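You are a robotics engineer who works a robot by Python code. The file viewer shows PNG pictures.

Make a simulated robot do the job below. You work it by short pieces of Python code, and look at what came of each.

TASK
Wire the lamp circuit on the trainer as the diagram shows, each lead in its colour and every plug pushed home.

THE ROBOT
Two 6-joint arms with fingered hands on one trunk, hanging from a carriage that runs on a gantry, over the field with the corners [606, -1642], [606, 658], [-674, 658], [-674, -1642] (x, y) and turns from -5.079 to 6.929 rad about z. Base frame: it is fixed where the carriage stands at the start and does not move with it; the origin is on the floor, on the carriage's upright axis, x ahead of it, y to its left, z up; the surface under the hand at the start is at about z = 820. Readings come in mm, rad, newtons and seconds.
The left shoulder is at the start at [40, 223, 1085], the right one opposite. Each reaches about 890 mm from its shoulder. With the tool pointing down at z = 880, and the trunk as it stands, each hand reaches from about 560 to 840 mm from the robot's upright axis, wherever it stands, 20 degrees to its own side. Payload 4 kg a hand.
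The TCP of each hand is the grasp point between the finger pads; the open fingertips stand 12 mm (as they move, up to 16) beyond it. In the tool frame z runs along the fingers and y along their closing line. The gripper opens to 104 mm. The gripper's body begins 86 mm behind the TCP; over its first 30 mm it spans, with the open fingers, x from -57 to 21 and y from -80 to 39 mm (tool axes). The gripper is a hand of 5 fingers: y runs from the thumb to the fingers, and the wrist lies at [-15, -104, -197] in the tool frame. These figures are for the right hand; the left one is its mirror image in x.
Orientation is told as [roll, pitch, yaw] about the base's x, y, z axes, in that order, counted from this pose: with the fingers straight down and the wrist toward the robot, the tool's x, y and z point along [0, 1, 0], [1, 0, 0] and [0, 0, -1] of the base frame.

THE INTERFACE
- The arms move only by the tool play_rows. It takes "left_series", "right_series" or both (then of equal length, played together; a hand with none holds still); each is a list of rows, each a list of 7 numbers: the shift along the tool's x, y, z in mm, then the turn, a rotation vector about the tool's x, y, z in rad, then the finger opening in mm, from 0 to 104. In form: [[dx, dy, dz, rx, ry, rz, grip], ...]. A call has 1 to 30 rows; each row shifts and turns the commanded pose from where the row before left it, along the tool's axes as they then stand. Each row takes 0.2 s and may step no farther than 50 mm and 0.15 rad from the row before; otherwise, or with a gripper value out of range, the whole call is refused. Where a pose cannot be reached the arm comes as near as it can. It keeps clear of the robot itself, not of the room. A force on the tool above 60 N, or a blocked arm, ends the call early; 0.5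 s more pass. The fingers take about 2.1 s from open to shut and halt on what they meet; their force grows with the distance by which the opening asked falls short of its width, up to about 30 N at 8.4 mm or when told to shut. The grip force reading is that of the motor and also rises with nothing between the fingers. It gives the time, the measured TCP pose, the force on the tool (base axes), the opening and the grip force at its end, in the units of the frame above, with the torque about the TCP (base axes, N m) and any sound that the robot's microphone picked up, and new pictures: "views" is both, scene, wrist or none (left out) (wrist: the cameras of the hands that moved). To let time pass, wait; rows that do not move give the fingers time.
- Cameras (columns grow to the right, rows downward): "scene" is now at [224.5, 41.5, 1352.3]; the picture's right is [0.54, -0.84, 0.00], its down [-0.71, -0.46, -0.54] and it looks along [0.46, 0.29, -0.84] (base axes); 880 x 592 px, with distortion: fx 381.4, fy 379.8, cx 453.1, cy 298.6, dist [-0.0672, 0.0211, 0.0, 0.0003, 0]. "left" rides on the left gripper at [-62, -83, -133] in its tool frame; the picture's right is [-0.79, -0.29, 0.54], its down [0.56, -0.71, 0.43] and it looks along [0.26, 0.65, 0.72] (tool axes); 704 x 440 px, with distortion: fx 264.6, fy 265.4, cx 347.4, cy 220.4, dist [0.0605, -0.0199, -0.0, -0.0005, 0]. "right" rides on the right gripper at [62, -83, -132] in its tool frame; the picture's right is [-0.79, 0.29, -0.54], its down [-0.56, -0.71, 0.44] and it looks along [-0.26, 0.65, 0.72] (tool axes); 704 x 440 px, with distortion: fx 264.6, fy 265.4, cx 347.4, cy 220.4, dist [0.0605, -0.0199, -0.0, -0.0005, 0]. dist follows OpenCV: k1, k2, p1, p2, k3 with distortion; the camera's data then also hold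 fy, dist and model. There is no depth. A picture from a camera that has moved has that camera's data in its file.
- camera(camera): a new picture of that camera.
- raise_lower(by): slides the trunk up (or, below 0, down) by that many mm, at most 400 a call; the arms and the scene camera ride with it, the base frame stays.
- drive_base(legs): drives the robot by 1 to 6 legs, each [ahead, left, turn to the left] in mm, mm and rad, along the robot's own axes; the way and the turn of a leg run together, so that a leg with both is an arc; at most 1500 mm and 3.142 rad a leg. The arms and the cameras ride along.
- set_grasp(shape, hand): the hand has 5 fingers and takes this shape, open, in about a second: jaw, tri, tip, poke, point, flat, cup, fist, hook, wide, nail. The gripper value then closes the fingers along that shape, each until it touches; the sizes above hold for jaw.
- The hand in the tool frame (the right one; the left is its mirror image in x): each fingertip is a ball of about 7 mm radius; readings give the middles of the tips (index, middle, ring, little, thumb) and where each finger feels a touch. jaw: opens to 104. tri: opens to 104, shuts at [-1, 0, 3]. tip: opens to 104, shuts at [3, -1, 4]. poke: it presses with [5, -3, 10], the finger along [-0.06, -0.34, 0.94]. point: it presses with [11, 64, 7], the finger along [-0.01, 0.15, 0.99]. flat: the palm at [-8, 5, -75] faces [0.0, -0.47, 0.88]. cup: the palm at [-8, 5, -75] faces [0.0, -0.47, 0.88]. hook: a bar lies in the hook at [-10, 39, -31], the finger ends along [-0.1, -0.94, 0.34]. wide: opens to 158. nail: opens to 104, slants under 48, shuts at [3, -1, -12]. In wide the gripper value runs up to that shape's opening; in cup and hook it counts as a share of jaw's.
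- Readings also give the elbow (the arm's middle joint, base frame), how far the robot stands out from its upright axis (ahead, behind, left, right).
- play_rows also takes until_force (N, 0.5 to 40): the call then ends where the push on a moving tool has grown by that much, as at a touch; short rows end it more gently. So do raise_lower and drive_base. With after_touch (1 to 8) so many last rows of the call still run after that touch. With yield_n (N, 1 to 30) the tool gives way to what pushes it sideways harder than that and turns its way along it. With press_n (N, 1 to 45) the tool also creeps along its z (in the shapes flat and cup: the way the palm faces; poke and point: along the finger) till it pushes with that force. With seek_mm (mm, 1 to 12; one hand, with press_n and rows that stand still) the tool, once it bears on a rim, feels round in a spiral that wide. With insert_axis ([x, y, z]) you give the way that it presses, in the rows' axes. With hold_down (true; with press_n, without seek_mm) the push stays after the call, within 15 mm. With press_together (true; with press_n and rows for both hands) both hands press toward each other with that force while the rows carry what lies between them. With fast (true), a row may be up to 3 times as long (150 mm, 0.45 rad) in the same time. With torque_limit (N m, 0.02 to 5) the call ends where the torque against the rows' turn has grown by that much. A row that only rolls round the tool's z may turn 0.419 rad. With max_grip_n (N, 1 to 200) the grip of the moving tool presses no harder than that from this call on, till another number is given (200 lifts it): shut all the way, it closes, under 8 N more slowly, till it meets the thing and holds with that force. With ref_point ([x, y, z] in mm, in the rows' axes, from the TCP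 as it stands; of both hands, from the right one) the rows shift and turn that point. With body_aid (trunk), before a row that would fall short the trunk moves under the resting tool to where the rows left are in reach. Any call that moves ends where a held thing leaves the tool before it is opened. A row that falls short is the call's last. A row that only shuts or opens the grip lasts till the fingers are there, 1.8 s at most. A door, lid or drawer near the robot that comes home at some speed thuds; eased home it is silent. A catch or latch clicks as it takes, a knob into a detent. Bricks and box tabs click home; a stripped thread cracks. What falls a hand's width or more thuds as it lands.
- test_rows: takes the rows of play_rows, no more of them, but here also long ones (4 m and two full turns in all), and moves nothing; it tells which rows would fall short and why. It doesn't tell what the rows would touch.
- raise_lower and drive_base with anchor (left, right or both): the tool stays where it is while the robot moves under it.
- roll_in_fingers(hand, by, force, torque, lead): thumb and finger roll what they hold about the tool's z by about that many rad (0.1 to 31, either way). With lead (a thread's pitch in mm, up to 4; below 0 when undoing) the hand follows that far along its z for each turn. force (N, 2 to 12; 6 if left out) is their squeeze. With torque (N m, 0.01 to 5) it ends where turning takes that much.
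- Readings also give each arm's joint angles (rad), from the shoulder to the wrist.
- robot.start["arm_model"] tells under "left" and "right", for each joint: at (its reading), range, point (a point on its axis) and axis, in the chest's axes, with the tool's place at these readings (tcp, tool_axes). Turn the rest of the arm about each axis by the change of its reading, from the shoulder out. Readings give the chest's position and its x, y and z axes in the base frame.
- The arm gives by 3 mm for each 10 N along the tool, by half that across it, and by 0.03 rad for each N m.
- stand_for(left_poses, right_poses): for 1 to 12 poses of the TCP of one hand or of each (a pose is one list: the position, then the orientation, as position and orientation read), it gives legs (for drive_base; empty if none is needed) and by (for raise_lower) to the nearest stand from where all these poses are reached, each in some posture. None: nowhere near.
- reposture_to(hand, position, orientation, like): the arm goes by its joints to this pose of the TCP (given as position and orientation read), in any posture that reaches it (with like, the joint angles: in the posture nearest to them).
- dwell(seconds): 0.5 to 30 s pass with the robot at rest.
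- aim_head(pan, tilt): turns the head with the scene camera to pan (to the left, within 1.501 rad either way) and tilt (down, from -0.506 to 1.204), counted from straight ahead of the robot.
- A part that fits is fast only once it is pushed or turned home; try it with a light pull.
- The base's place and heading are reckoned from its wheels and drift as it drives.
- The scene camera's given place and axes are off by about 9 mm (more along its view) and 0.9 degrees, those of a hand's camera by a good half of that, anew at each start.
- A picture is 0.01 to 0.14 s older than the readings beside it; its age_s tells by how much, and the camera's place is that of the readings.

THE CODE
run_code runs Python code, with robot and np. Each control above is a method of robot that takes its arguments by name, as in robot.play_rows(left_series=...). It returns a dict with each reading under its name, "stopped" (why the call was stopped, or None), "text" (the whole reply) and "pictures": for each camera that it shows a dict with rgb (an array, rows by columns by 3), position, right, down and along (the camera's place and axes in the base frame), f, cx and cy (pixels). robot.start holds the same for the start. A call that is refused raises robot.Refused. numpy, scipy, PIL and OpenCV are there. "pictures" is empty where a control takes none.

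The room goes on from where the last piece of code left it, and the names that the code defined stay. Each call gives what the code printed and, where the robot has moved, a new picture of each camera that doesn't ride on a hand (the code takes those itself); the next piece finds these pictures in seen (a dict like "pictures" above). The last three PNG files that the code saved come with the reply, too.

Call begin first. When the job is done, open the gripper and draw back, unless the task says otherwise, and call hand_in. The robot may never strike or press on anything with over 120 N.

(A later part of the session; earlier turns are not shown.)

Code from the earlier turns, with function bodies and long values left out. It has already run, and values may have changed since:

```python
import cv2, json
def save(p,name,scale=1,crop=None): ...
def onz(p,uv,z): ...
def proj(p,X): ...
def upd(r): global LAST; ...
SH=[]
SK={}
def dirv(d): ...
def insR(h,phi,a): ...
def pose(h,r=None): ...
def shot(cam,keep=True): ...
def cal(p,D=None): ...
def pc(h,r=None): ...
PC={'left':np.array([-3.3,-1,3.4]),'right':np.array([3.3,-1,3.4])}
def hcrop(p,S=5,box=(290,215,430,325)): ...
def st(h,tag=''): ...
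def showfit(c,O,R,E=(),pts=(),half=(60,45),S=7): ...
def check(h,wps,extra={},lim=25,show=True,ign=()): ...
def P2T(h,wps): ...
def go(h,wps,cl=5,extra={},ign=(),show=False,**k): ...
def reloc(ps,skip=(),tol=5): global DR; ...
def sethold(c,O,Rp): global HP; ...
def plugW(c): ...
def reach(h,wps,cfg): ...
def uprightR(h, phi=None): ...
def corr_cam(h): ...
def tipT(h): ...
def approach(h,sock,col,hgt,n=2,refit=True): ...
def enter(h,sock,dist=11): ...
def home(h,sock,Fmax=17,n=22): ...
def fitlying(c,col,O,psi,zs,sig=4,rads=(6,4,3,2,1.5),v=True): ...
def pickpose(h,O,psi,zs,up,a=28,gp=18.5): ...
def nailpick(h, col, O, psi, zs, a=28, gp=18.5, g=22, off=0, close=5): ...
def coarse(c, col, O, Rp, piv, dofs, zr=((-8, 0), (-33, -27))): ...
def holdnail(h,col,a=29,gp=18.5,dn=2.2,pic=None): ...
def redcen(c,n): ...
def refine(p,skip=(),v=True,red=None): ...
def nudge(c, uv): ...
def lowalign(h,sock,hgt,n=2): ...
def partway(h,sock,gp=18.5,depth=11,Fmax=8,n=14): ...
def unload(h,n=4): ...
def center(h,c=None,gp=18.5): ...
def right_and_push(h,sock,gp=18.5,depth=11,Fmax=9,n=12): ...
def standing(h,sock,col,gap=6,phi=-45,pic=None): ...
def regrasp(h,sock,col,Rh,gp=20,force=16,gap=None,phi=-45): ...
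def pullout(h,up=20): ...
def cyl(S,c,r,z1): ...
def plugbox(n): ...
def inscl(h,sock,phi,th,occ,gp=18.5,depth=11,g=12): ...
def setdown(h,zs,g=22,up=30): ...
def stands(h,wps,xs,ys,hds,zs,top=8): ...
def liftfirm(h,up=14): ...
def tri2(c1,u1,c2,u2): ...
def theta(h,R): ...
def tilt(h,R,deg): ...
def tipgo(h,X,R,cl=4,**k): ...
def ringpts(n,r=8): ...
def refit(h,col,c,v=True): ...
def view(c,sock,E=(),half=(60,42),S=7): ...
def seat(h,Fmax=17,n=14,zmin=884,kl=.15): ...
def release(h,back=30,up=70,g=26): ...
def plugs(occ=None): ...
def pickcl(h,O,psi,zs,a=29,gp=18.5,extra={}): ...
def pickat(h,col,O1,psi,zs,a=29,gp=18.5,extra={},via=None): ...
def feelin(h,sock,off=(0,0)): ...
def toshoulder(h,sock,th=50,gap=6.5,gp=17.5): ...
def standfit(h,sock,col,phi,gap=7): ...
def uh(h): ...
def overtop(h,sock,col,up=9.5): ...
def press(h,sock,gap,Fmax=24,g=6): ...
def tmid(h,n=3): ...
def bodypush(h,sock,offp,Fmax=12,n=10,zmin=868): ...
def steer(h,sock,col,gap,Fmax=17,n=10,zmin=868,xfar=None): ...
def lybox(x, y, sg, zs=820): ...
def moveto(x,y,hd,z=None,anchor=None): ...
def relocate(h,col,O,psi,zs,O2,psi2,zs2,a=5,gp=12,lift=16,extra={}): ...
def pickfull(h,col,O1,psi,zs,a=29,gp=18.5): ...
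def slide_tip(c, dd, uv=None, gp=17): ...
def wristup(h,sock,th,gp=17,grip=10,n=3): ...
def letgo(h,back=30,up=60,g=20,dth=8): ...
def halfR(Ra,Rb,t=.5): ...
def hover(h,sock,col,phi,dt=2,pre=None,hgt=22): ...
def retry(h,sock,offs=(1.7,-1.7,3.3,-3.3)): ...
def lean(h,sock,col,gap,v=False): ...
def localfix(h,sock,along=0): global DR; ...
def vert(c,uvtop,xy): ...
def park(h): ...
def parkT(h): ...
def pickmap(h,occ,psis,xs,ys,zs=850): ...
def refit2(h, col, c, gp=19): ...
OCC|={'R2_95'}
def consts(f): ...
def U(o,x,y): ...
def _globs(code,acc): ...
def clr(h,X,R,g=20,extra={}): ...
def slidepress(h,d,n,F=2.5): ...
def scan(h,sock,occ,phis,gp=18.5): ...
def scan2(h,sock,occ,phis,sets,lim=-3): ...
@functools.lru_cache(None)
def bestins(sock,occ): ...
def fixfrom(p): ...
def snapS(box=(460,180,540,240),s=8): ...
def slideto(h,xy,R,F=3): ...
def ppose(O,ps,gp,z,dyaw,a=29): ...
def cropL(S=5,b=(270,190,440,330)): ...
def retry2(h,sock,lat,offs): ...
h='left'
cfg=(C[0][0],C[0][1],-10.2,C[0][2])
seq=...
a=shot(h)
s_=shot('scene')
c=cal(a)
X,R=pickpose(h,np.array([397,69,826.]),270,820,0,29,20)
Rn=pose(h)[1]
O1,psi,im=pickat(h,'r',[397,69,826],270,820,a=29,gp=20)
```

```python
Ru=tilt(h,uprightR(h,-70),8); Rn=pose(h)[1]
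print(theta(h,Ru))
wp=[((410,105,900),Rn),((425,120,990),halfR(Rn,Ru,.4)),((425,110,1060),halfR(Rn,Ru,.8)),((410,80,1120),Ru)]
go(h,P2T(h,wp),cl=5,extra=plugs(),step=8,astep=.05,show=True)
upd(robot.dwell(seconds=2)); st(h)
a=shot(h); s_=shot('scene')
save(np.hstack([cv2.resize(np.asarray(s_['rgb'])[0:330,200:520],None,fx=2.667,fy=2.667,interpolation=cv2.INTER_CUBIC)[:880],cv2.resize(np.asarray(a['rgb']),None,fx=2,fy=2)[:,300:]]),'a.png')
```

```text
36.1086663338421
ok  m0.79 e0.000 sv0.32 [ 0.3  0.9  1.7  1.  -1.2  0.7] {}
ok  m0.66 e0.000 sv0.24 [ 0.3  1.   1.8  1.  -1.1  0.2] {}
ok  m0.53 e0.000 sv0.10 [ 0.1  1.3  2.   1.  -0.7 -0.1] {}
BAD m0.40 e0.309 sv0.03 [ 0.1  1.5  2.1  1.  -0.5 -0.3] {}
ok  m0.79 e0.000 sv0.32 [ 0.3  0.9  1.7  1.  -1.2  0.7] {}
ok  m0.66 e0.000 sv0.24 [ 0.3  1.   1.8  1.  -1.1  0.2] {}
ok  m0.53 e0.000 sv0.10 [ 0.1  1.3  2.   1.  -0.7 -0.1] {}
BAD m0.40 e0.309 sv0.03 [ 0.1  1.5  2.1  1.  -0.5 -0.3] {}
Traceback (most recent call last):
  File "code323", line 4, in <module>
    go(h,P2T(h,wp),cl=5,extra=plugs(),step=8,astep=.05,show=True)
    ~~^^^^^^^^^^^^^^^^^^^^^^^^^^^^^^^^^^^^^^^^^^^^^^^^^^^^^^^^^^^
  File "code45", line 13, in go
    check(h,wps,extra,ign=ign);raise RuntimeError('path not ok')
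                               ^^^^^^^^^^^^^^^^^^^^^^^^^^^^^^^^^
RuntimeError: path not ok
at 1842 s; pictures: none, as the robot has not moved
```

```python
import io,contextlib
for ph in (-85,-70,-60,-50,-40):
  for dt in (8,16):
    Ru=tilt(h,uprightR(h,ph),dt)
    X=np.r_[np.array([445,70])-65*dirv(ph+90)[:2],1110]
    for cf in [cfg,(cfg[0],cfg[1],cfg[2],1240)]:
        print(ph,dt,cf[3],X.round(0),reach(h,[(X,Ru),(X-[0,0,65],Ru),(X+[40,80,-165],Ru)],cf))
```

```text
-85 8 1160.4 [ 380.   64. 1110.] (array([-1.  , -1.  ,  0.53]), array([0.  , 0.  , 0.15]))
-85 8 1240 [ 380.   64. 1110.] (array([-1.  , -1.  ,  0.68]), array([0.  , 0.  , 0.22]))
-85 16 1160.4 [ 380.   64. 1110.] (array([-1.  , -1.  ,  0.81]), array([0. , 0. , 0.2]))
-85 16 1240 [ 380.   64. 1110.] (array([-1.  ,  0.41,  0.88]), array([0.  , 0.04, 0.27]))
-70 8 1160.4 [ 384.   48. 1110.] (array([-1.  , -1.  ,  0.63]), array([0.  , 0.  , 0.13]))
-70 8 1240 [ 384.   48. 1110.] (array([-1.  ,  0.39,  0.73]), array([0.  , 0.12, 0.14]))
-70 16 1160.4 [ 384.   48. 1110.] (array([-1.  , -1.  ,  0.65]), array([0.  , 0.  , 0.16]))
-70 16 1240 [ 384.   48. 1110.] (array([-1.  ,  0.39,  0.76]), array([0.  , 0.12, 0.18]))
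-60 8 1160.4 [ 389.   38. 1110.] (array([0.24, 0.26, 0.6 ]), array([0.15, 0.17, 0.24]))
-60 8 1240 [ 389.   38. 1110.] (array([0.27, 0.34, 0.71]), array([0.18, 0.26, 0.25]))
-60 16 1160.4 [ 389.   38. 1110.] (array([0.28, 0.28, 0.6 ]), array([0.16, 0.16, 0.26]))
-60 16 1240 [ 389.   38. 1110.] (array([0.29, 0.34, 0.71]), array([0.17, 0.24, 0.27]))
-50 8 1160.4 [ 395.   28. 1110.] (array([0.26, 0.27, 0.58]), array([0.25, 0.27, 0.35]))
-50 8 1240 [ 395.   28. 1110.] (array([0.28, 0.35, 0.72]), array([0.28, 0.34, 0.33]))
-50 16 1160.4 [ 395.   28. 1110.] (array([0.29, 0.29, 0.58]), array([0.24, 0.25, 0.34]))
-50 16 1240 [ 395.   28. 1110.] (array([0.29, 0.35, 0.7 ]), array([0.26, 0.31, 0.37]))
-40 8 1160.4 [ 403.   20. 1110.] (array([0.34, 0.35, 0.62]), array([0.34, 0.36, 0.43]))
-40 8 1240 [ 403.   20. 1110.] (array([0.35, 0.42, 0.77]), array([0.37, 0.42, 0.35]))
-40 16 1160.4 [ 403.   20. 1110.] (array([0.36, 0.35, 0.6 ]), array([0.31, 0.33, 0.4 ]))
-40 16 1240 [ 403.   20. 1110.] (array([0.35, 0.4 , 0.74]), array([0.34, 0.38, 0.42]))
at 1842 s; pictures: none, as the robot has not moved
```

```python
Ru=tilt(h,uprightR(h,-50),8); Rn=pose(h)[1]
wp=[((415,105,900),halfR(Rn,Ru,.15)),((435,115,990),halfR(Rn,Ru,.6)),((435,100,1060),Ru),((415,60,1115),Ru)]
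go(h,P2T(h,wp),cl=5,extra=plugs(),step=8,astep=.05,show=True)
upd(robot.dwell(seconds=2)); st(h)
a=shot(h); s_=shot('scene')
save(np.hstack([cv2.resize(np.asarray(s_['rgb'])[0:330,200:520],(853,880),interpolation=cv2.INTER_CUBIC),cv2.resize(np.asarray(a['rgb']),None,fx=2,fy=2)[:,300:]]),'a.png')
```

```text
ok  m0.75 e0.000 sv0.33 [ 0.3  0.9  1.8  0.9 -1.2  0.5] {}
ok  m0.60 e0.000 sv0.30 [ 0.3  0.9  1.9  0.6 -1.2  0.1] {}
ok  m0.46 e0.000 sv0.26 [ 0.3  0.9  2.1  0.4 -1.  -0.3] {}
ok  m0.35 e0.000 sv0.25 [ 0.5  0.7  2.2  0.4 -1.3 -0.4] {}
 pc [ 415.68   59.11 1113.2 ] F [-0.12  0.   -0.38] g 5.0 13.6 tips [[420.6, 51.7, 1113.0], [408.2, 69.8, 1113.8]] touch [(0, [419.6, 56.4, 1113.0]), (4, [413.1, 67.2, 1112.3])]
at 1855 s; pictures: scene, a.png
```

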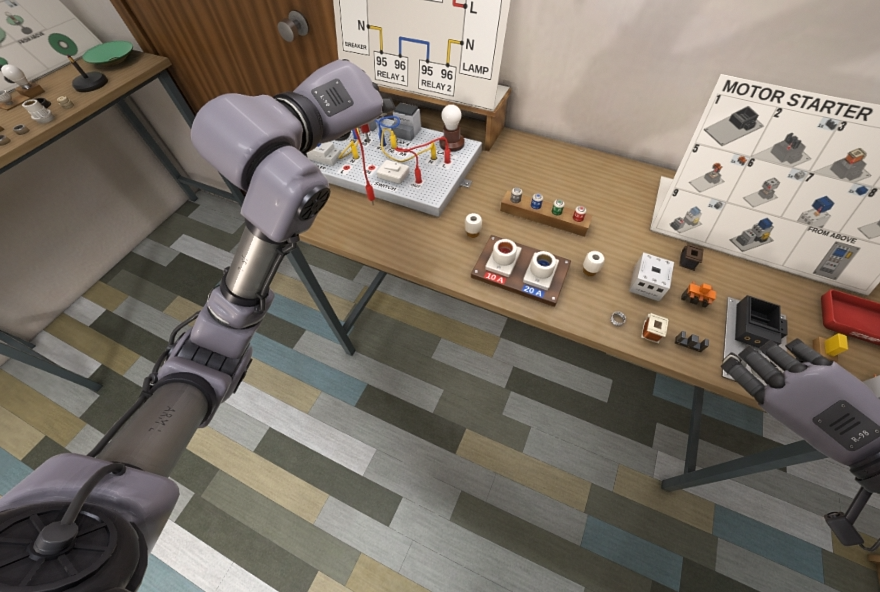

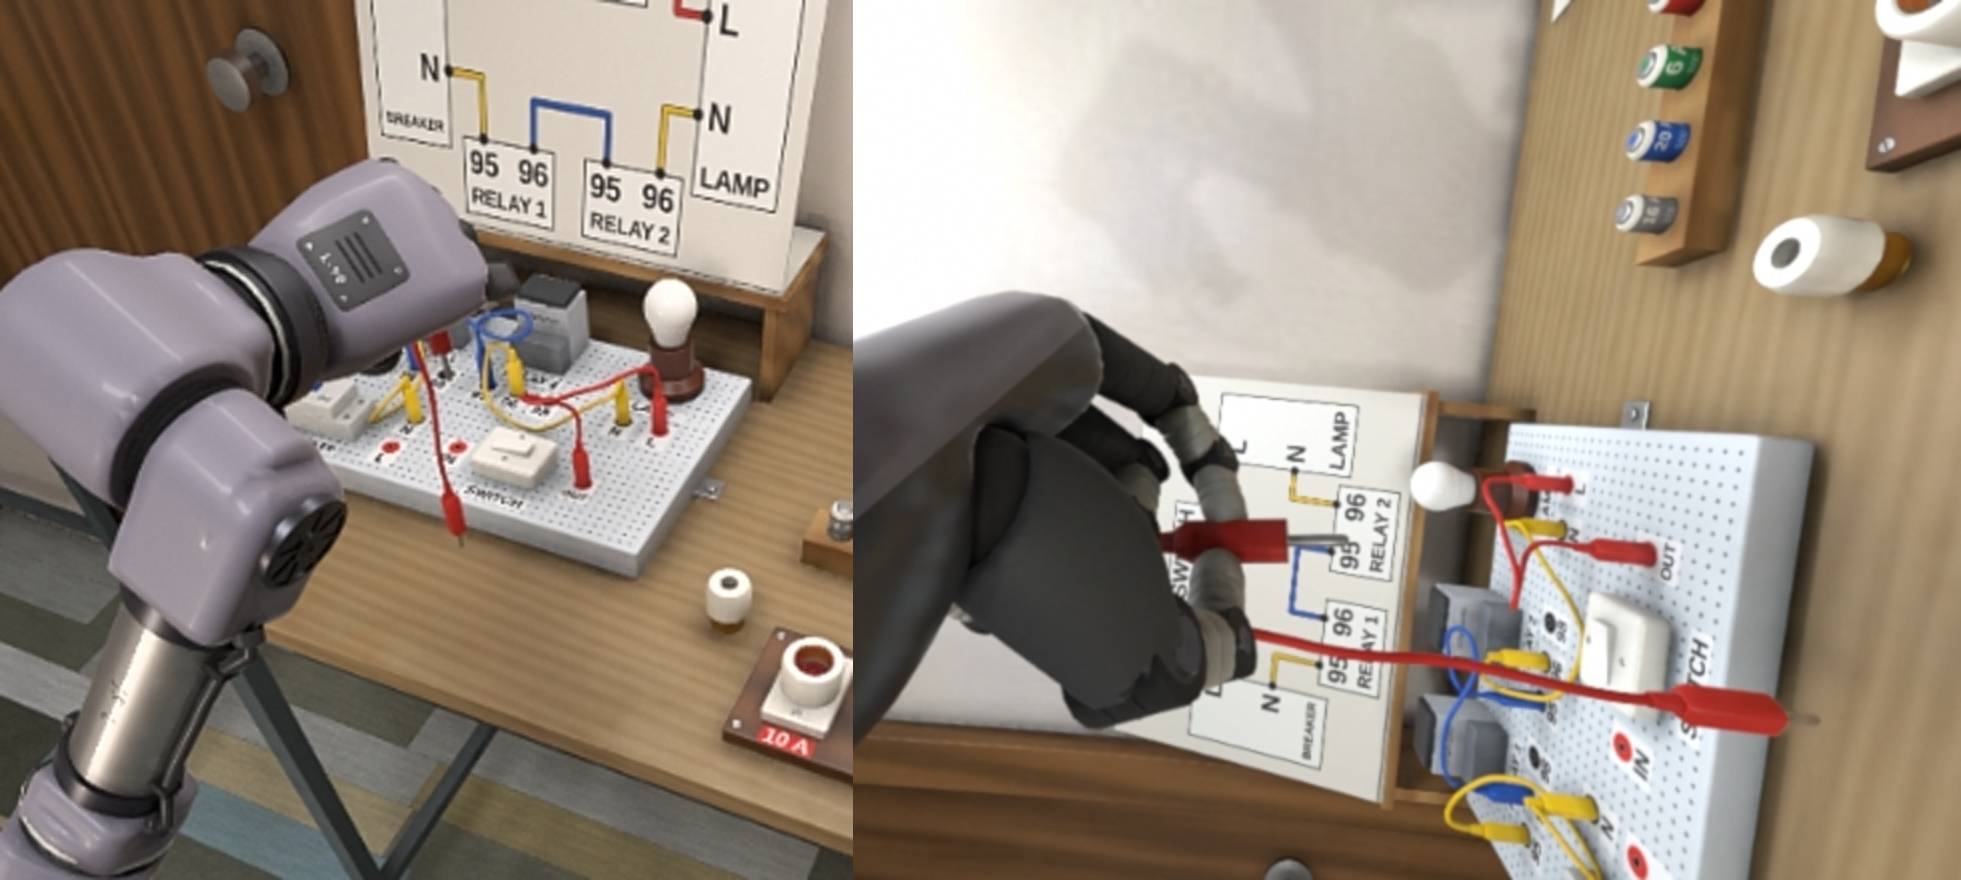

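```python
tp=tri2(cal(s_),(373,204.7),cal(a),(632.3,359.8)); print(tp)
```

```text
(array([452.3 , 113.78, 890.1 ]), np.float64(0.49911467123612135))
at 1855 s; pictures: none, as the robot has not moved
```

```python
off=tp[0]-pc(h); Rn=pose(h)[1]
X0=np.array([436,54,820.])-off; d=dirv(68)
wp=[(X0+[0,0,45],Rn),(X0+[0,0,6],Rn)]
go(h,P2T(h,wp),cl=5,extra=plugs(),step=6,astep=.05,show=True)
upd(robot.dwell(seconds=2))
wp=[(X0+[0,0,-1],Rn),(X0+22*d+[0,0,-12],Rn),(X0+55*d+[0,0,-45],Rn),(X0+90*d+[0,0,-100],Rn)]
go(h,P2T(h,wp),cl=5,extra=plugs(),step=4,astep=.05,show=True)
upd(robot.dwell(seconds=1)); st(h)
def two(box=(200,0,520,330)):
    global a,s_
    a=shot(h); s_=shot('scene')
    save(np.hstack([cv2.resize(np.asarray(s_['rgb'])[box[1]:box[3],box[0]:box[2]],(853,880),interpolation=cv2.INTER_CUBIC),cv2.resize(np.asarray(a['rgb']),None,fx=2,fy=2)[:,300:]]),'a.png')
two()
```

```text
ok  m0.28 e0.000 sv0.27 [ 0.5  0.3  2.2  0.1 -1.4 -0.6] {}
ok  m0.29 e0.000 sv0.32 [ 0.4  0.3  2.2  0.1 -1.3 -0.6] {}
ok  m0.29 e0.000 sv0.32 [ 0.4  0.3  2.2  0.1 -1.3 -0.6] {}
ok  m0.33 e0.000 sv0.32 [ 0.3  0.5  2.2  0.1 -1.2 -0.5] {}
ok  m0.37 e0.000 sv0.33 [ 0.2  0.6  2.1  0.2 -1.  -0.4] {}
ok  m0.45 e0.000 sv0.35 [ 0.1  0.6  2.   0.2 -0.8 -0.4] {}
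 pc [433.35  82.03 944.9 ] F [-0.06 -0.08  0.09] g 4.4 13.2 tips [[438.2, 74.6, 944.7], [426.5, 92.8, 945.5]] touch [(0, [436.8, 78.9, 945.2]), (4, [430.3, 88.3, 943.9])]
at 1872 s; pictures: scene, a.png
```

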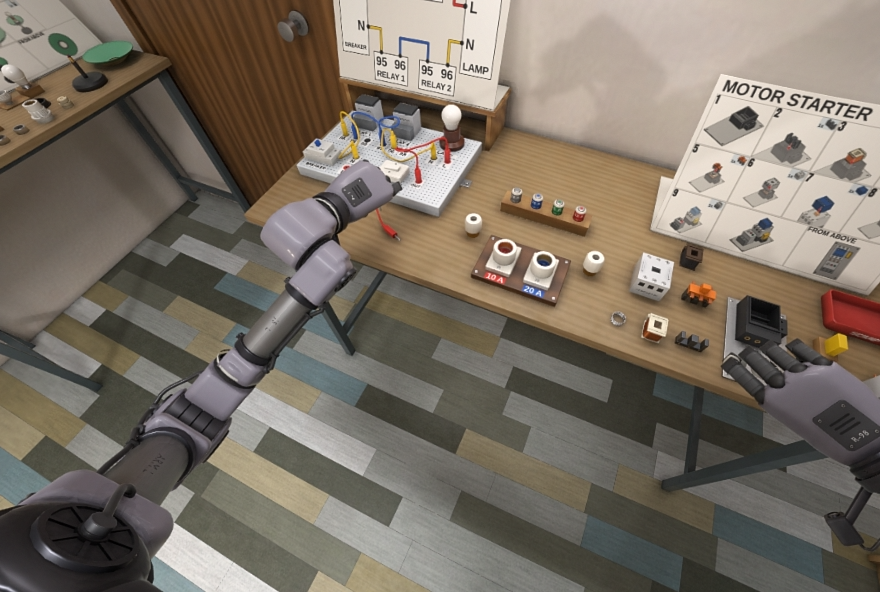

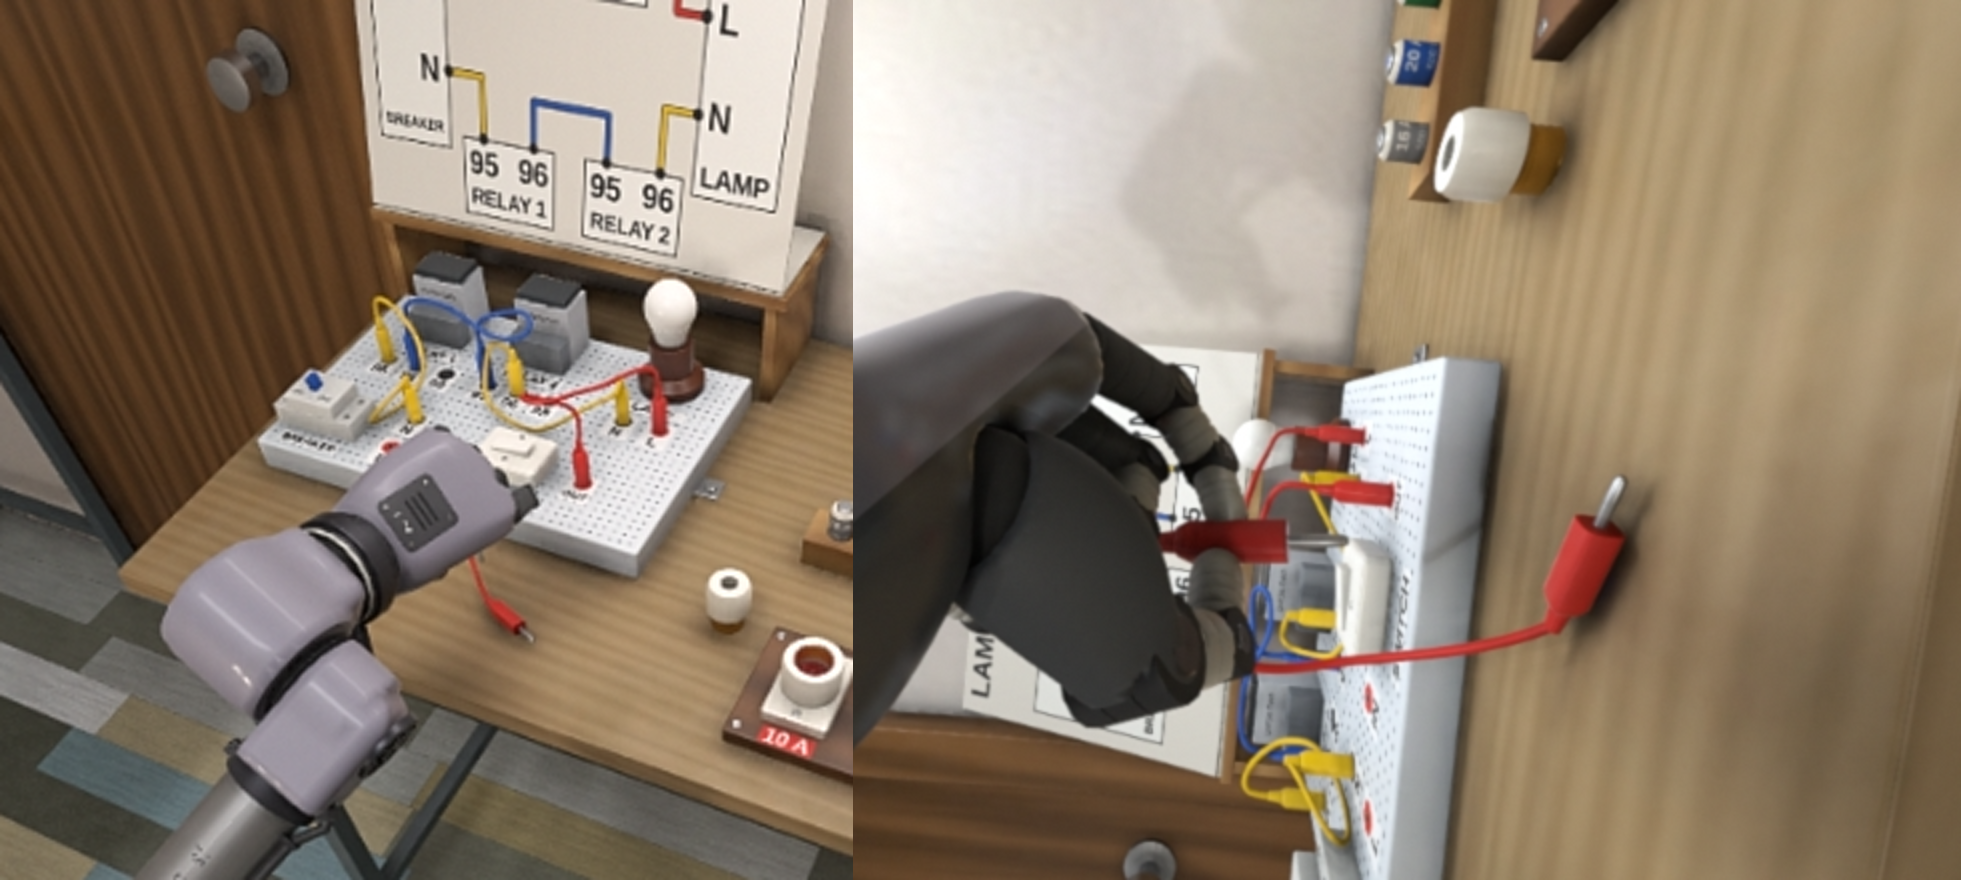

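```python
print(onz(cal(a),(612,239),826), onz(cal(a),(598,262),826))
wp=[((438,140,935),Rn),((462,190,932),Rn)]
go(h,P2T(h,wp),cl=5,extra=plugs(),step=5,astep=.05,show=True)
upd(robot.dwell(seconds=1)); st(h); two()
```

```text
[393.77  46.43 826.  ] [398.34  57.56 826.  ]
ok  m0.60 e0.000 sv0.31 [ 0.   0.8  1.9  0.3 -0.6 -0.2] {}
ok  m0.73 e0.000 sv0.27 [ 0.1  0.9  1.7  0.5 -0.5 -0.4] {}
 pc [462.39 189.88 933.  ] F [-0.18  0.08 -0.18] g 4.4 13.3 tips [[467.3, 182.5, 932.8], [454.7, 200.3, 932.8]] touch [(0, [465.9, 186.5, 932.8]), (4, [459.8, 195.8, 931.1])]
at 1878 s; pictures: scene, a.png
```

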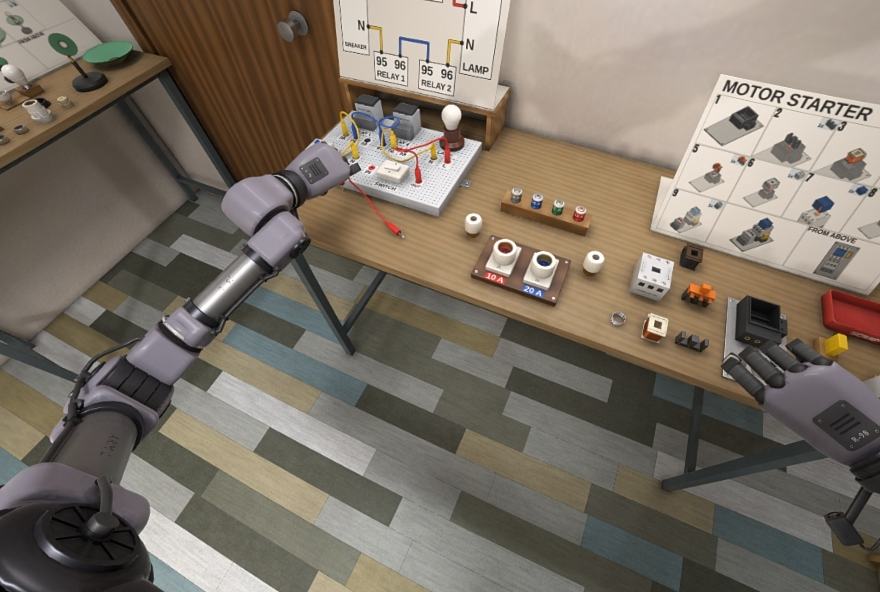

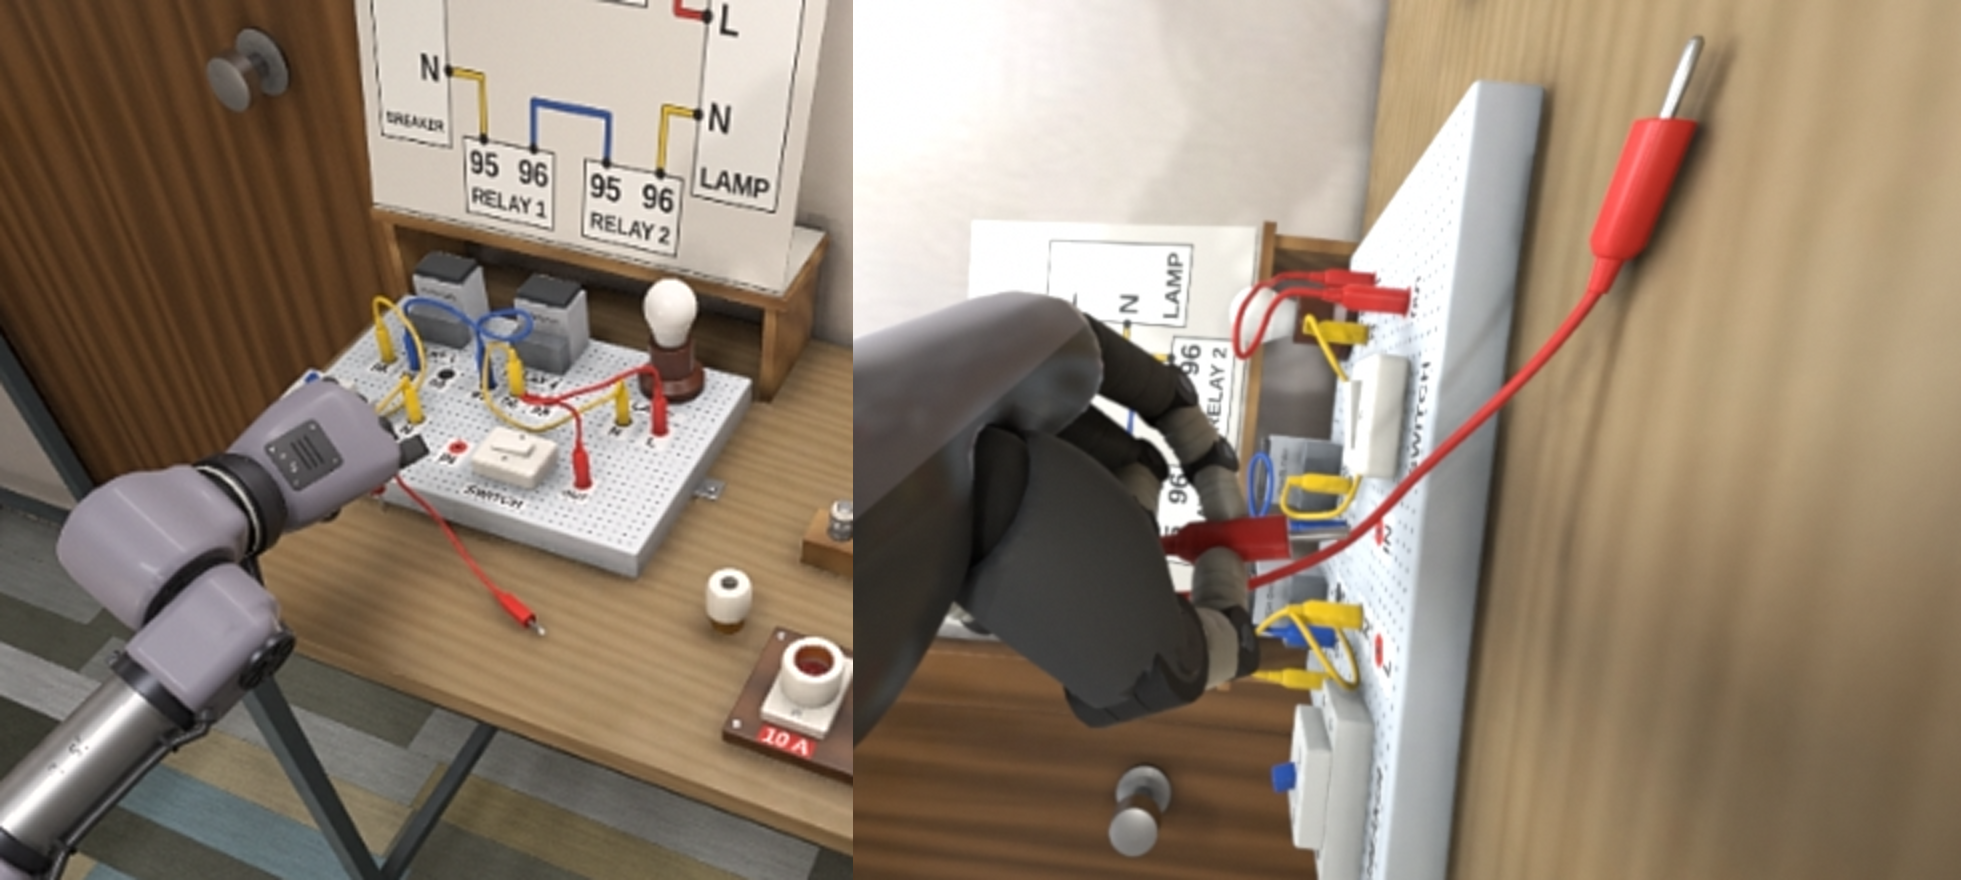

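```python
c=refine(a,OCC)
print('partner face',onz(c,(556,60),826),'root',onz(c,(523.5,145),826))
O,Rp,E=refit2(h,'r',c,19.3)
uv=proj(c,O)[0].astype(int)
save(np.hstack([showfit(c,O,Rp,E,(),(50,35),9),hcrop(a,9,(uv[0]-50,uv[1]-35,uv[0]+50,uv[1]+35))]),'a.png')
print(O,Rp[:,2],'gp %.1f'%((O-pc(h))@Rp[:,2]), theta(h,uprightR(h,-52)))
for ph in (-60,-56,-52,-48,-44): print(ph,inscl(h,'L',ph,29,OCC,gp=19.3,depth=8),inscl(h,'L',ph,36,OCC,gp=19.3,depth=17.8))
```

```text
left 1 sockets; shift [ 0.51 -0.62  0.08] [ 2.7  1.9 -1.2] err 0.03
partner face [455.27  62.76 826.  ] root [471.44 104.01 826.  ]
fit d [-0.38 -0.01 -0.29] [ 0.74  0.5  35.28] sd [0.23 0.05 0.15] [2.42 1.08 1.57] n [88] med 0.2
pivot since pick -10.2 (minus: toward the hand)
[458.21 186.86 915.6 ] [-0.22 -0.23 -0.95] gp 18.1 18.399975272714872
-60 {'brk': 10, 'brk2': 16, 'yloop': 16} {'brk': 7, 'board': 11, 'yloop': 16, 'brk2': 16}
-56 {'brk': 11, 'yloop': 15} {'brk': 9, 'board': 11, 'yloop': 15, 'pN': 18}
-52 {'brk': 13, 'yloop': 14, 'pN': 16} {'board': 11, 'brk': 11, 'yloop': 13, 'pN': 16}
-48 {'yloop': 12, 'pN': 14, 'brk': 15} {'board': 11, 'yloop': 12, 'brk': 13, 'pN': 14}
-44 {'yloop': 10, 'pN': 12, 'brk': 17} {'yloop': 10, 'board': 11, 'pN': 12, 'brk': 15}
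at 1878 s; pictures: a.png
```

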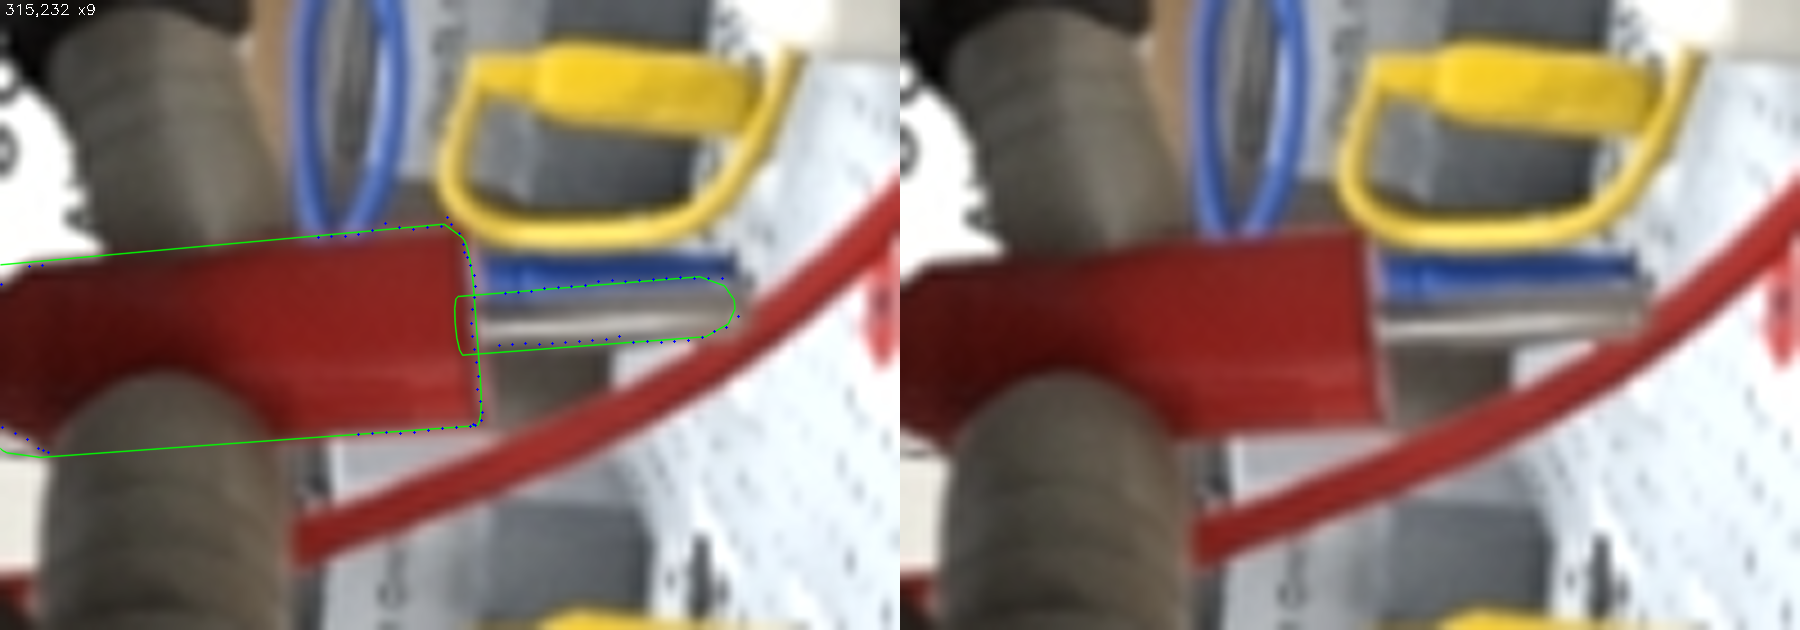

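```python
for ps in (240,250,260,270,280):
    print(ps,[ (x,{k:v for k,v in pickcl(h,[x,90,826],ps,820,29,22).items() if k!='table'}) for x in (440,450,460,470,480)])
```

```text
240 [(440, {}), (450, {'board': 15}), (460, {'board': 5}), (470, {'board': -5}), (480, {'board': -15, 'sw': 17, 'arch': 21})]
250 [(440, {}), (450, {'board': 17}), (460, {'board': 7}), (470, {'board': -3}), (480, {'board': -13})]
260 [(440, {}), (450, {'board': 21}), (460, {'board': 11}), (470, {'board': 1}), (480, {'board': -9})]
270 [(440, {}), (450, {}), (460, {'board': 16}), (470, {'board': 6}), (480, {'board': -4})]
280 [(440, {}), (450, {}), (460, {}), (470, {'board': 13}), (480, {'board': 3})]
at 1878 s; pictures: none, as the robot has not moved
```

```python
Rv=tilt(h,uprightR(h,-52),10)
go(h,P2T(h,[((425,270,928),halfR(Rn,Rv)),((500,265,925),Rv)]),cl=5,extra=plugs(),step=8,astep=.05,show=True)
c=hover(h,'L','r',-52,dt=10,hgt=22); st(h)
```

```text
BAD m0.83 e0.088 sv0.05 [-0.2  1.2  1.4 -0.6  0.1  1. ] {}
ok  m0.99 e0.000 sv0.10 [ 0.3  0.9  1.  -1.2  0.3  1. ] {}
BAD m0.83 e0.088 sv0.05 [-0.2  1.2  1.4 -0.6  0.1  1. ] {}
ok  m0.99 e0.000 sv0.10 [ 0.3  0.9  1.  -1.2  0.3  1. ] {}
Traceback (most recent call last):
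  File "code331", line 2, in <module>
    go(h,P2T(h,[((425,270,928),halfR(Rn,Rv)),((500,265,925),Rv)]),cl=5,extra=plugs(),step=8,astep=.05,show=True)
    ~~^^^^^^^^^^^^^^^^^^^^^^^^^^^^^^^^^^^^^^^^^^^^^^^^^^^^^^^^^^^^^^^^^^^^^^^^^^^^^^^^^^^^^^^^^^^^^^^^^^^^^^^^^^
  File "code45", line 13, in go
    check(h,wps,extra,ign=ign);raise RuntimeError('path not ok')
                               ^^^^^^^^^^^^^^^^^^^^^^^^^^^^^^^^^
RuntimeError: path not ok
at 1878 s; pictures: none, as the robot has not moved
```

```python
Rv=tilt(h,uprightR(h,-52),10); XL=SK['L']+[0,0,22]-Rv@tipT(h)+Rv@PC[h]
for ph,dt in [(-52,20),(-40,18),(-30,18),(-60,22),(-70,22)]:
    Rm=tilt(h,uprightR(h,ph),dt); print('--',ph,dt)
    check(h,P2T(h,[((430,262,928),Rm),((500,262,925),Rm),(XL+[-20,0,8],halfR(Rm,Rv)),(XL,Rv)]),plugs())
```

```text
-- -52 20
ok  m0.83 e0.000 sv0.08 [-0.2  1.3  1.6  0.5 -0.2 -0.1] {}
ok  m0.94 e0.000 sv0.17 [ 0.3  0.9  1.4  1.  -0.5 -1. ] {}
ok  m1.05 e0.000 sv0.21 [ 0.6  0.8  1.1  1.1 -0.5 -1.4] {}
ok  m0.92 e0.000 sv0.17 [ 0.7  0.7  1.   1.2 -0.5 -1.6] {'yloop': 10, 'pN': 18}
-- -40 18
ok  m0.82 e0.000 sv0.15 [-0.1  1.1  1.6  0.1 -0.4  0.2] {}
ok  m0.93 e0.000 sv0.23 [ 0.3  0.8  1.4  0.4 -0.5 -0.5] {}
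ok  m1.09 e0.000 sv0.22 [ 0.6  0.7  1.1  0.8 -0.5 -1.1] {}
ok  m0.92 e0.000 sv0.17 [ 0.7  0.7  1.   1.2 -0.5 -1.6] {'yloop': 10, 'pN': 18}
-- -30 18
ok  m0.82 e0.000 sv0.25 [ 0.   1.   1.7 -0.  -0.6  0.2] {}
ok  m0.93 e0.000 sv0.31 [ 0.4  0.7  1.4  0.1 -0.6 -0.3] {}
ok  m1.07 e0.000 sv0.23 [ 0.6  0.7  1.1  0.5 -0.4 -0.9] {'yloop': 25}
BAD m0.92 e0.000 sv0.17 [ 0.7  0.7  1.   1.2 -0.5 -1.6] {'yloop': 10, 'pN': 18}
-- -60 22
BAD m0.83 e0.000 sv0.04 [-0.2  1.4  1.6  1.7 -0.1 -1.1] {}
ok  m1.00 e0.000 sv0.15 [ 0.4  1.   1.3  1.4 -0.7 -1.3] {}
ok  m0.99 e0.000 sv0.21 [ 0.7  0.8  1.   1.2 -0.6 -1.5] {}
ok  m0.92 e0.000 sv0.17 [ 0.7  0.7  1.   1.2 -0.5 -1.6] {'yloop': 10, 'pN': 18}
-- -70 22
BAD m0.65 e0.000 sv0.09 [ 0.   1.4  1.4  2.2 -0.5 -1.8] {}
ok  m0.94 e0.000 sv0.24 [ 0.6  1.   1.1  1.7 -0.9 -1.7] {}
ok  m0.89 e0.000 sv0.20 [ 0.7  0.8  0.9  1.4 -0.7 -1.7] {}
ok  m0.92 e0.000 sv0.17 [ 0.7  0.7  1.   1.2 -0.5 -1.6] {'yloop': 10, 'pN': 18}
at 1878 s; pictures: none, as the robot has not moved
```

```python
Rm=tilt(h,uprightR(h,-40),17)
go(h,P2T(h,[((432,262,928),Rm),((500,262,925),Rm),(XL+[-20,0,8],halfR(Rm,Rv))]),cl=5,extra=plugs(),step=8,astep=.05)
c=hover(h,'L','r',-52,dt=10,hgt=22); st(h)
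```

```text
ok  m0.92 e0.000 sv0.17 [ 0.7  0.7  1.   1.2 -0.5 -1.6] {'yloop': 10, 'pN': 18}
left 2 sockets; shift [ 1.45 -0.25  0.77] [-0.3  1.  -0.8] err 0.09
tip-socket [ 1.51 -0.37 24.33] axis [-0.14 -0.1  -0.99] theta 28.2 tip px [[396.1 265.3]] face px [[365.66 267.7 ]]
 pc [576.38 268.53 909.73] F [-0.03 -0.36 -0.55] g 4.4 13.4 tips [[581.2, 261.1, 909.0], [568.9, 279.1, 910.1]] touch [(0, [580.3, 265.9, 910.4]), (4, [573.3, 275.2, 909.1])]
at 1890 s; pictures: scene, a.png, b.png
```

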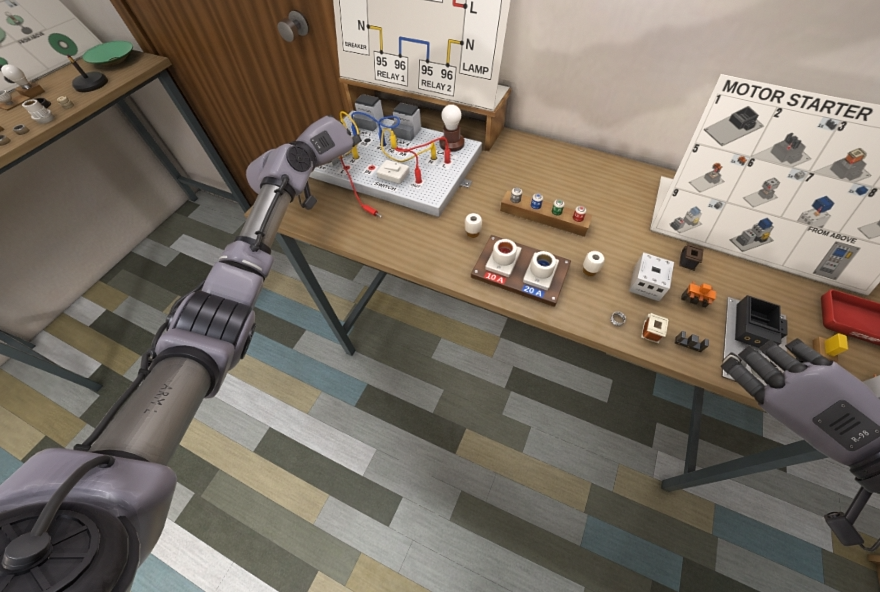

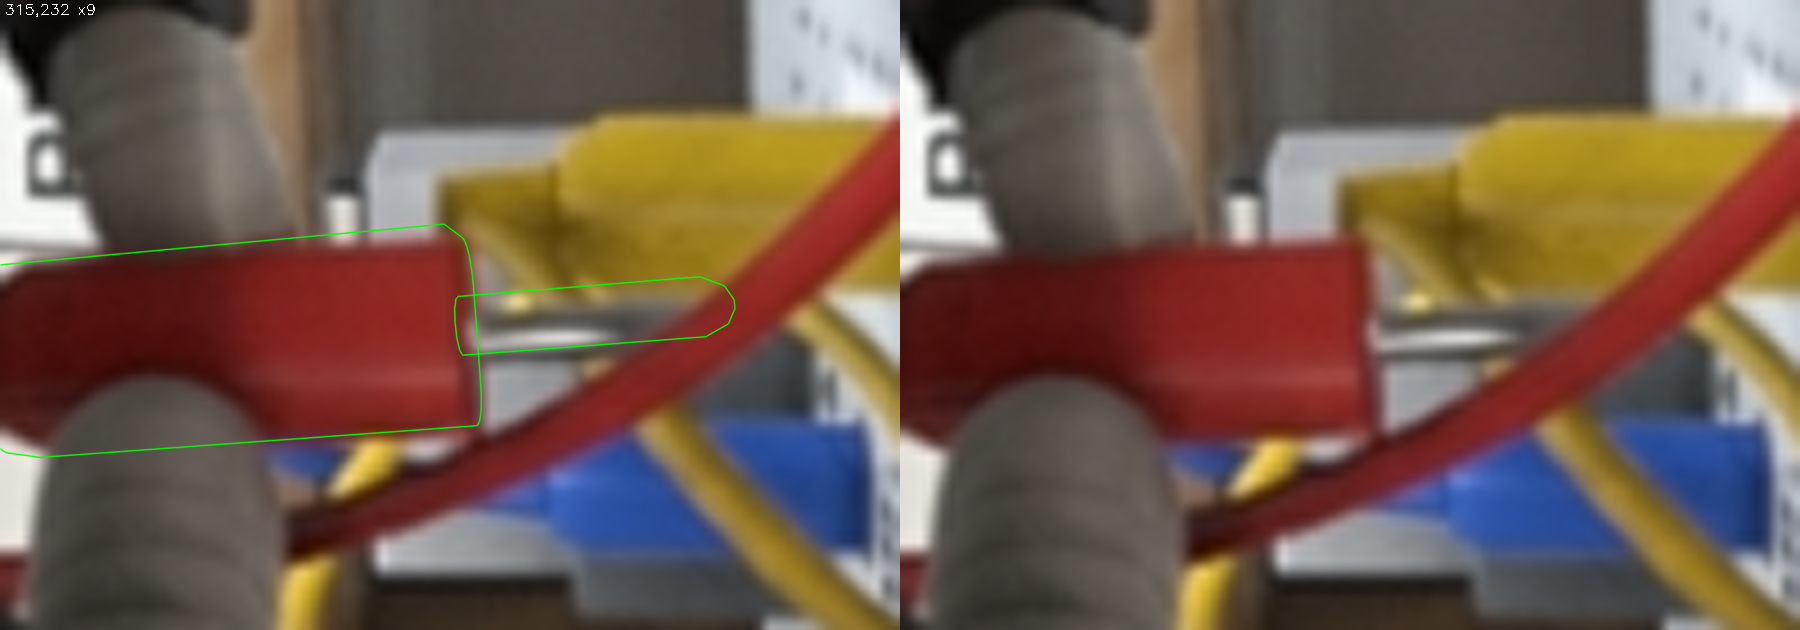

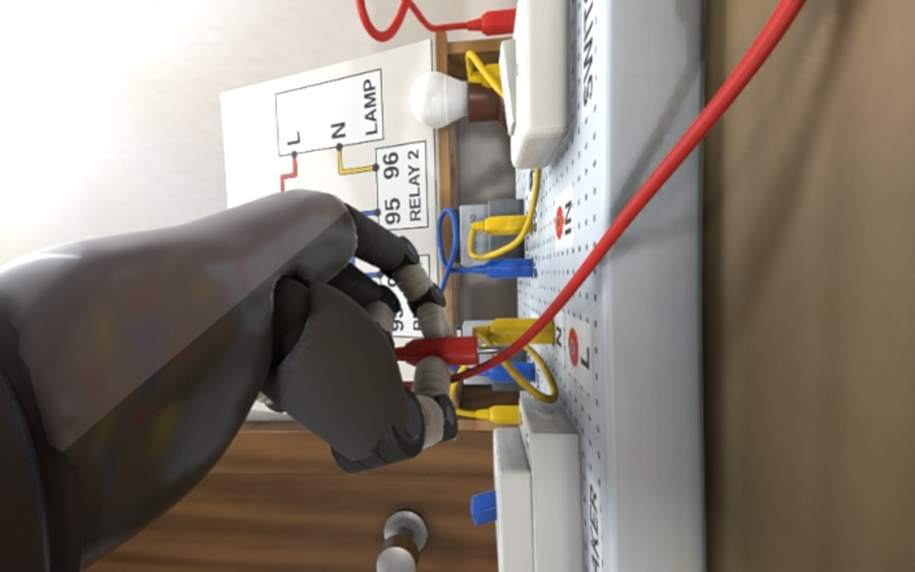

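```python
a=shot(h); s_=shot('scene')
im1=cv2.resize(np.asarray(s_['rgb'])[125:235,300:410],None,fx=8,fy=8,interpolation=cv2.INTER_CUBIC)
im2=cv2.resize(np.asarray(a['rgb'])[160:336,290:490],None,fx=5,fy=5,interpolation=cv2.INTER_CUBIC)
save(np.hstack([im1,im2]),'a.png')
cs=cal(s_); c=refine(a,OCC); O,Rp=plugW(c); print((proj(cs,O+Rp[:,2]*17.8)-[300,125])*8,(proj(cs,SK['L'])-[300,125])*8)
```

```text
left 2 sockets; shift [ 1.45 -0.22  0.79] [-0.4  1.  -0.7] err 0.1
[[357.35 262.78]] [[373.94 334.41]]
at 1890 s; pictures: a.png
```

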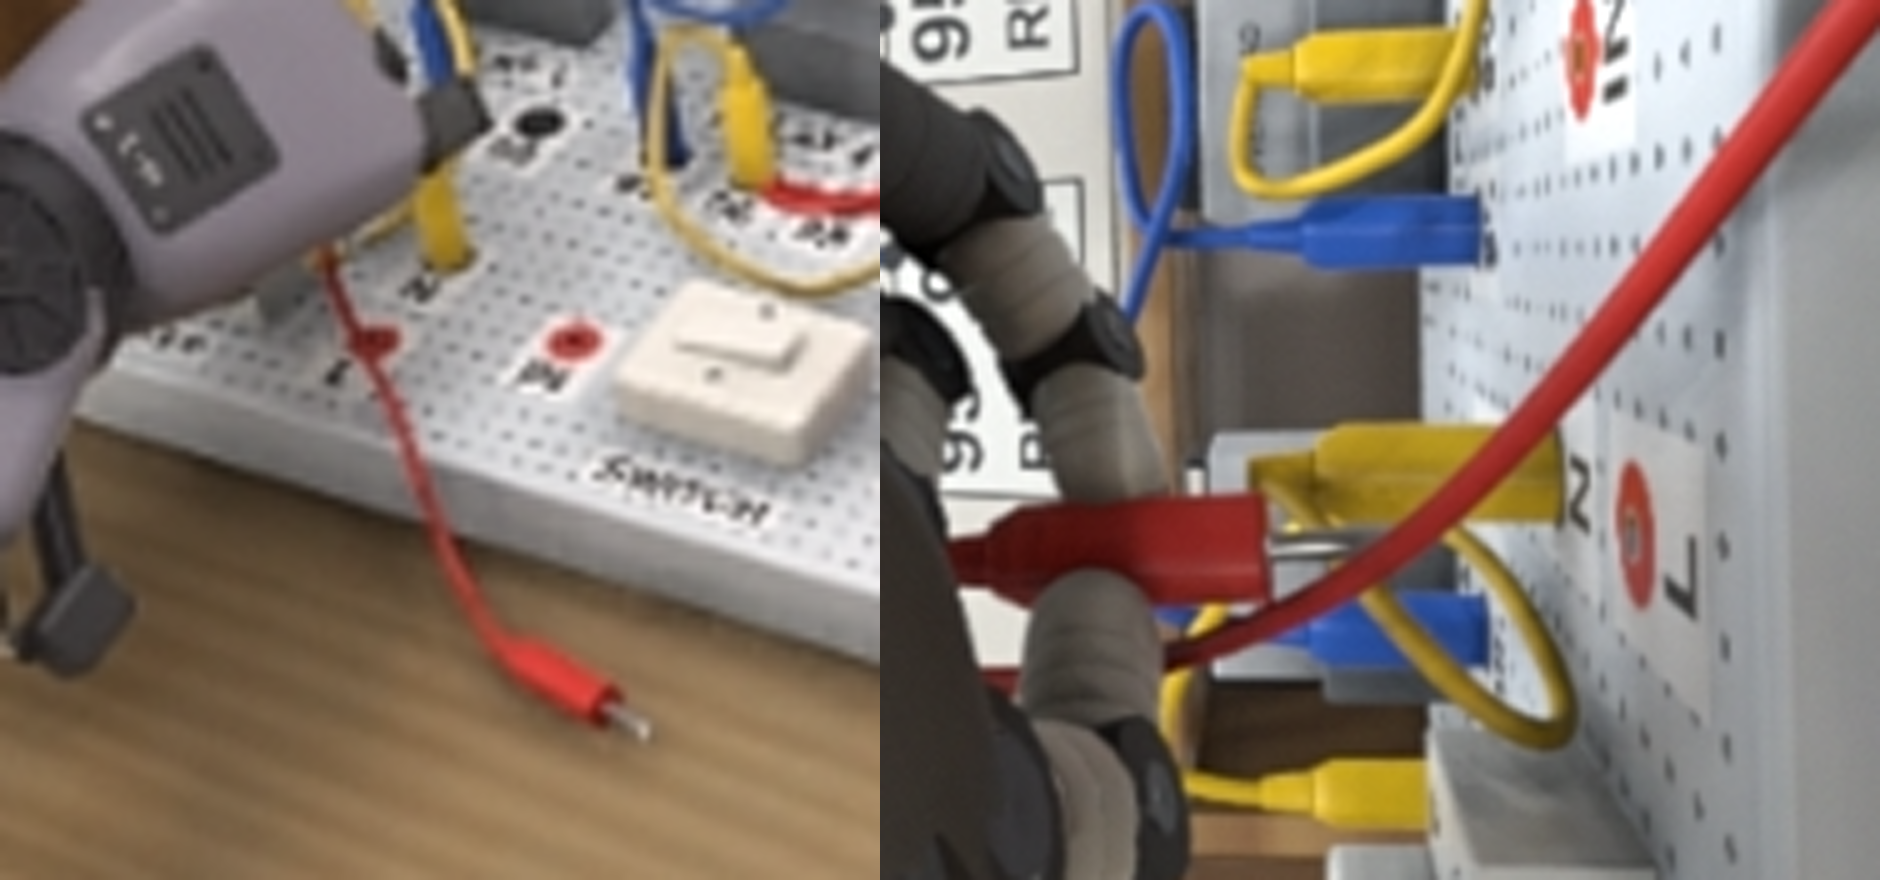

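```python
from scipy.interpolate import interp1d
def cordtri(cs,S,c,W):
    S=np.array(S,float); t=np.r_[0,np.cumsum(np.linalg.norm(np.diff(S,axis=0),axis=1))]; Sx=interp1d(t,S,axis=0,fill_value='extrapolate')(np.linspace(-12,t[-1],200))
    out=[]
    for w in W:
        r=[tri2(cs,u,c,w) for u in Sx]; i=int(np.argmin([x[1] for x in r])); out.append(r[i][0]); print(np.round(w,0),r[i][0].round(1),round(r[i][1],2),i)
    return np.array(out)
S=[np.array([300,125])+np.array(q)/8-.44 for q in [(325,262),(350,325),(385,395),(415,475),(445,555),(480,620),(505,650)]]
W=[np.array([290,160])+(np.array(q)-[880,0])/5-.4 for q in [(1180,655),(1280,620),(1380,562),(1470,480),(1560,380),(1660,250),(1760,130),(1860,10)]]
P=cordtri(cs,S,c,W); print('tip',O+Rp[:,2]*17.8,'face',O)
print('partner face',onz(cs,np.array([300,125])+np.array([608,708])/8-.44,826),'root',onz(cs,np.array([300,125])+np.array([498,645])/8-.44,826))
```

```text
[350. 291.] [570.8 279.9 901.8] 0.24 2
[370. 284.] [567.2 274.9 890.1] 0.15 21
[390. 272.] [560.7 266.9 879.3] 0.1 42
[408. 256.] [552.  256.6 870.8] 0.14 63
[426. 236.] [544.7 246.2 863.6] 0.02 82
[446. 210.] [534.9 234.5 857.3] 0.23 102
[466. 186.] [526.5 225.3 851.9] 0.16 119
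[486. 162.] [519.4 217.6 847.6] 0.23 133
tip [572.5  265.73 874.63] face [574.97 267.54 892.16]
partner face [484.86 140.82 826.  ] root [494.2  182.37 826.  ]
at 1890 s; pictures: none, as the robot has not moved
```

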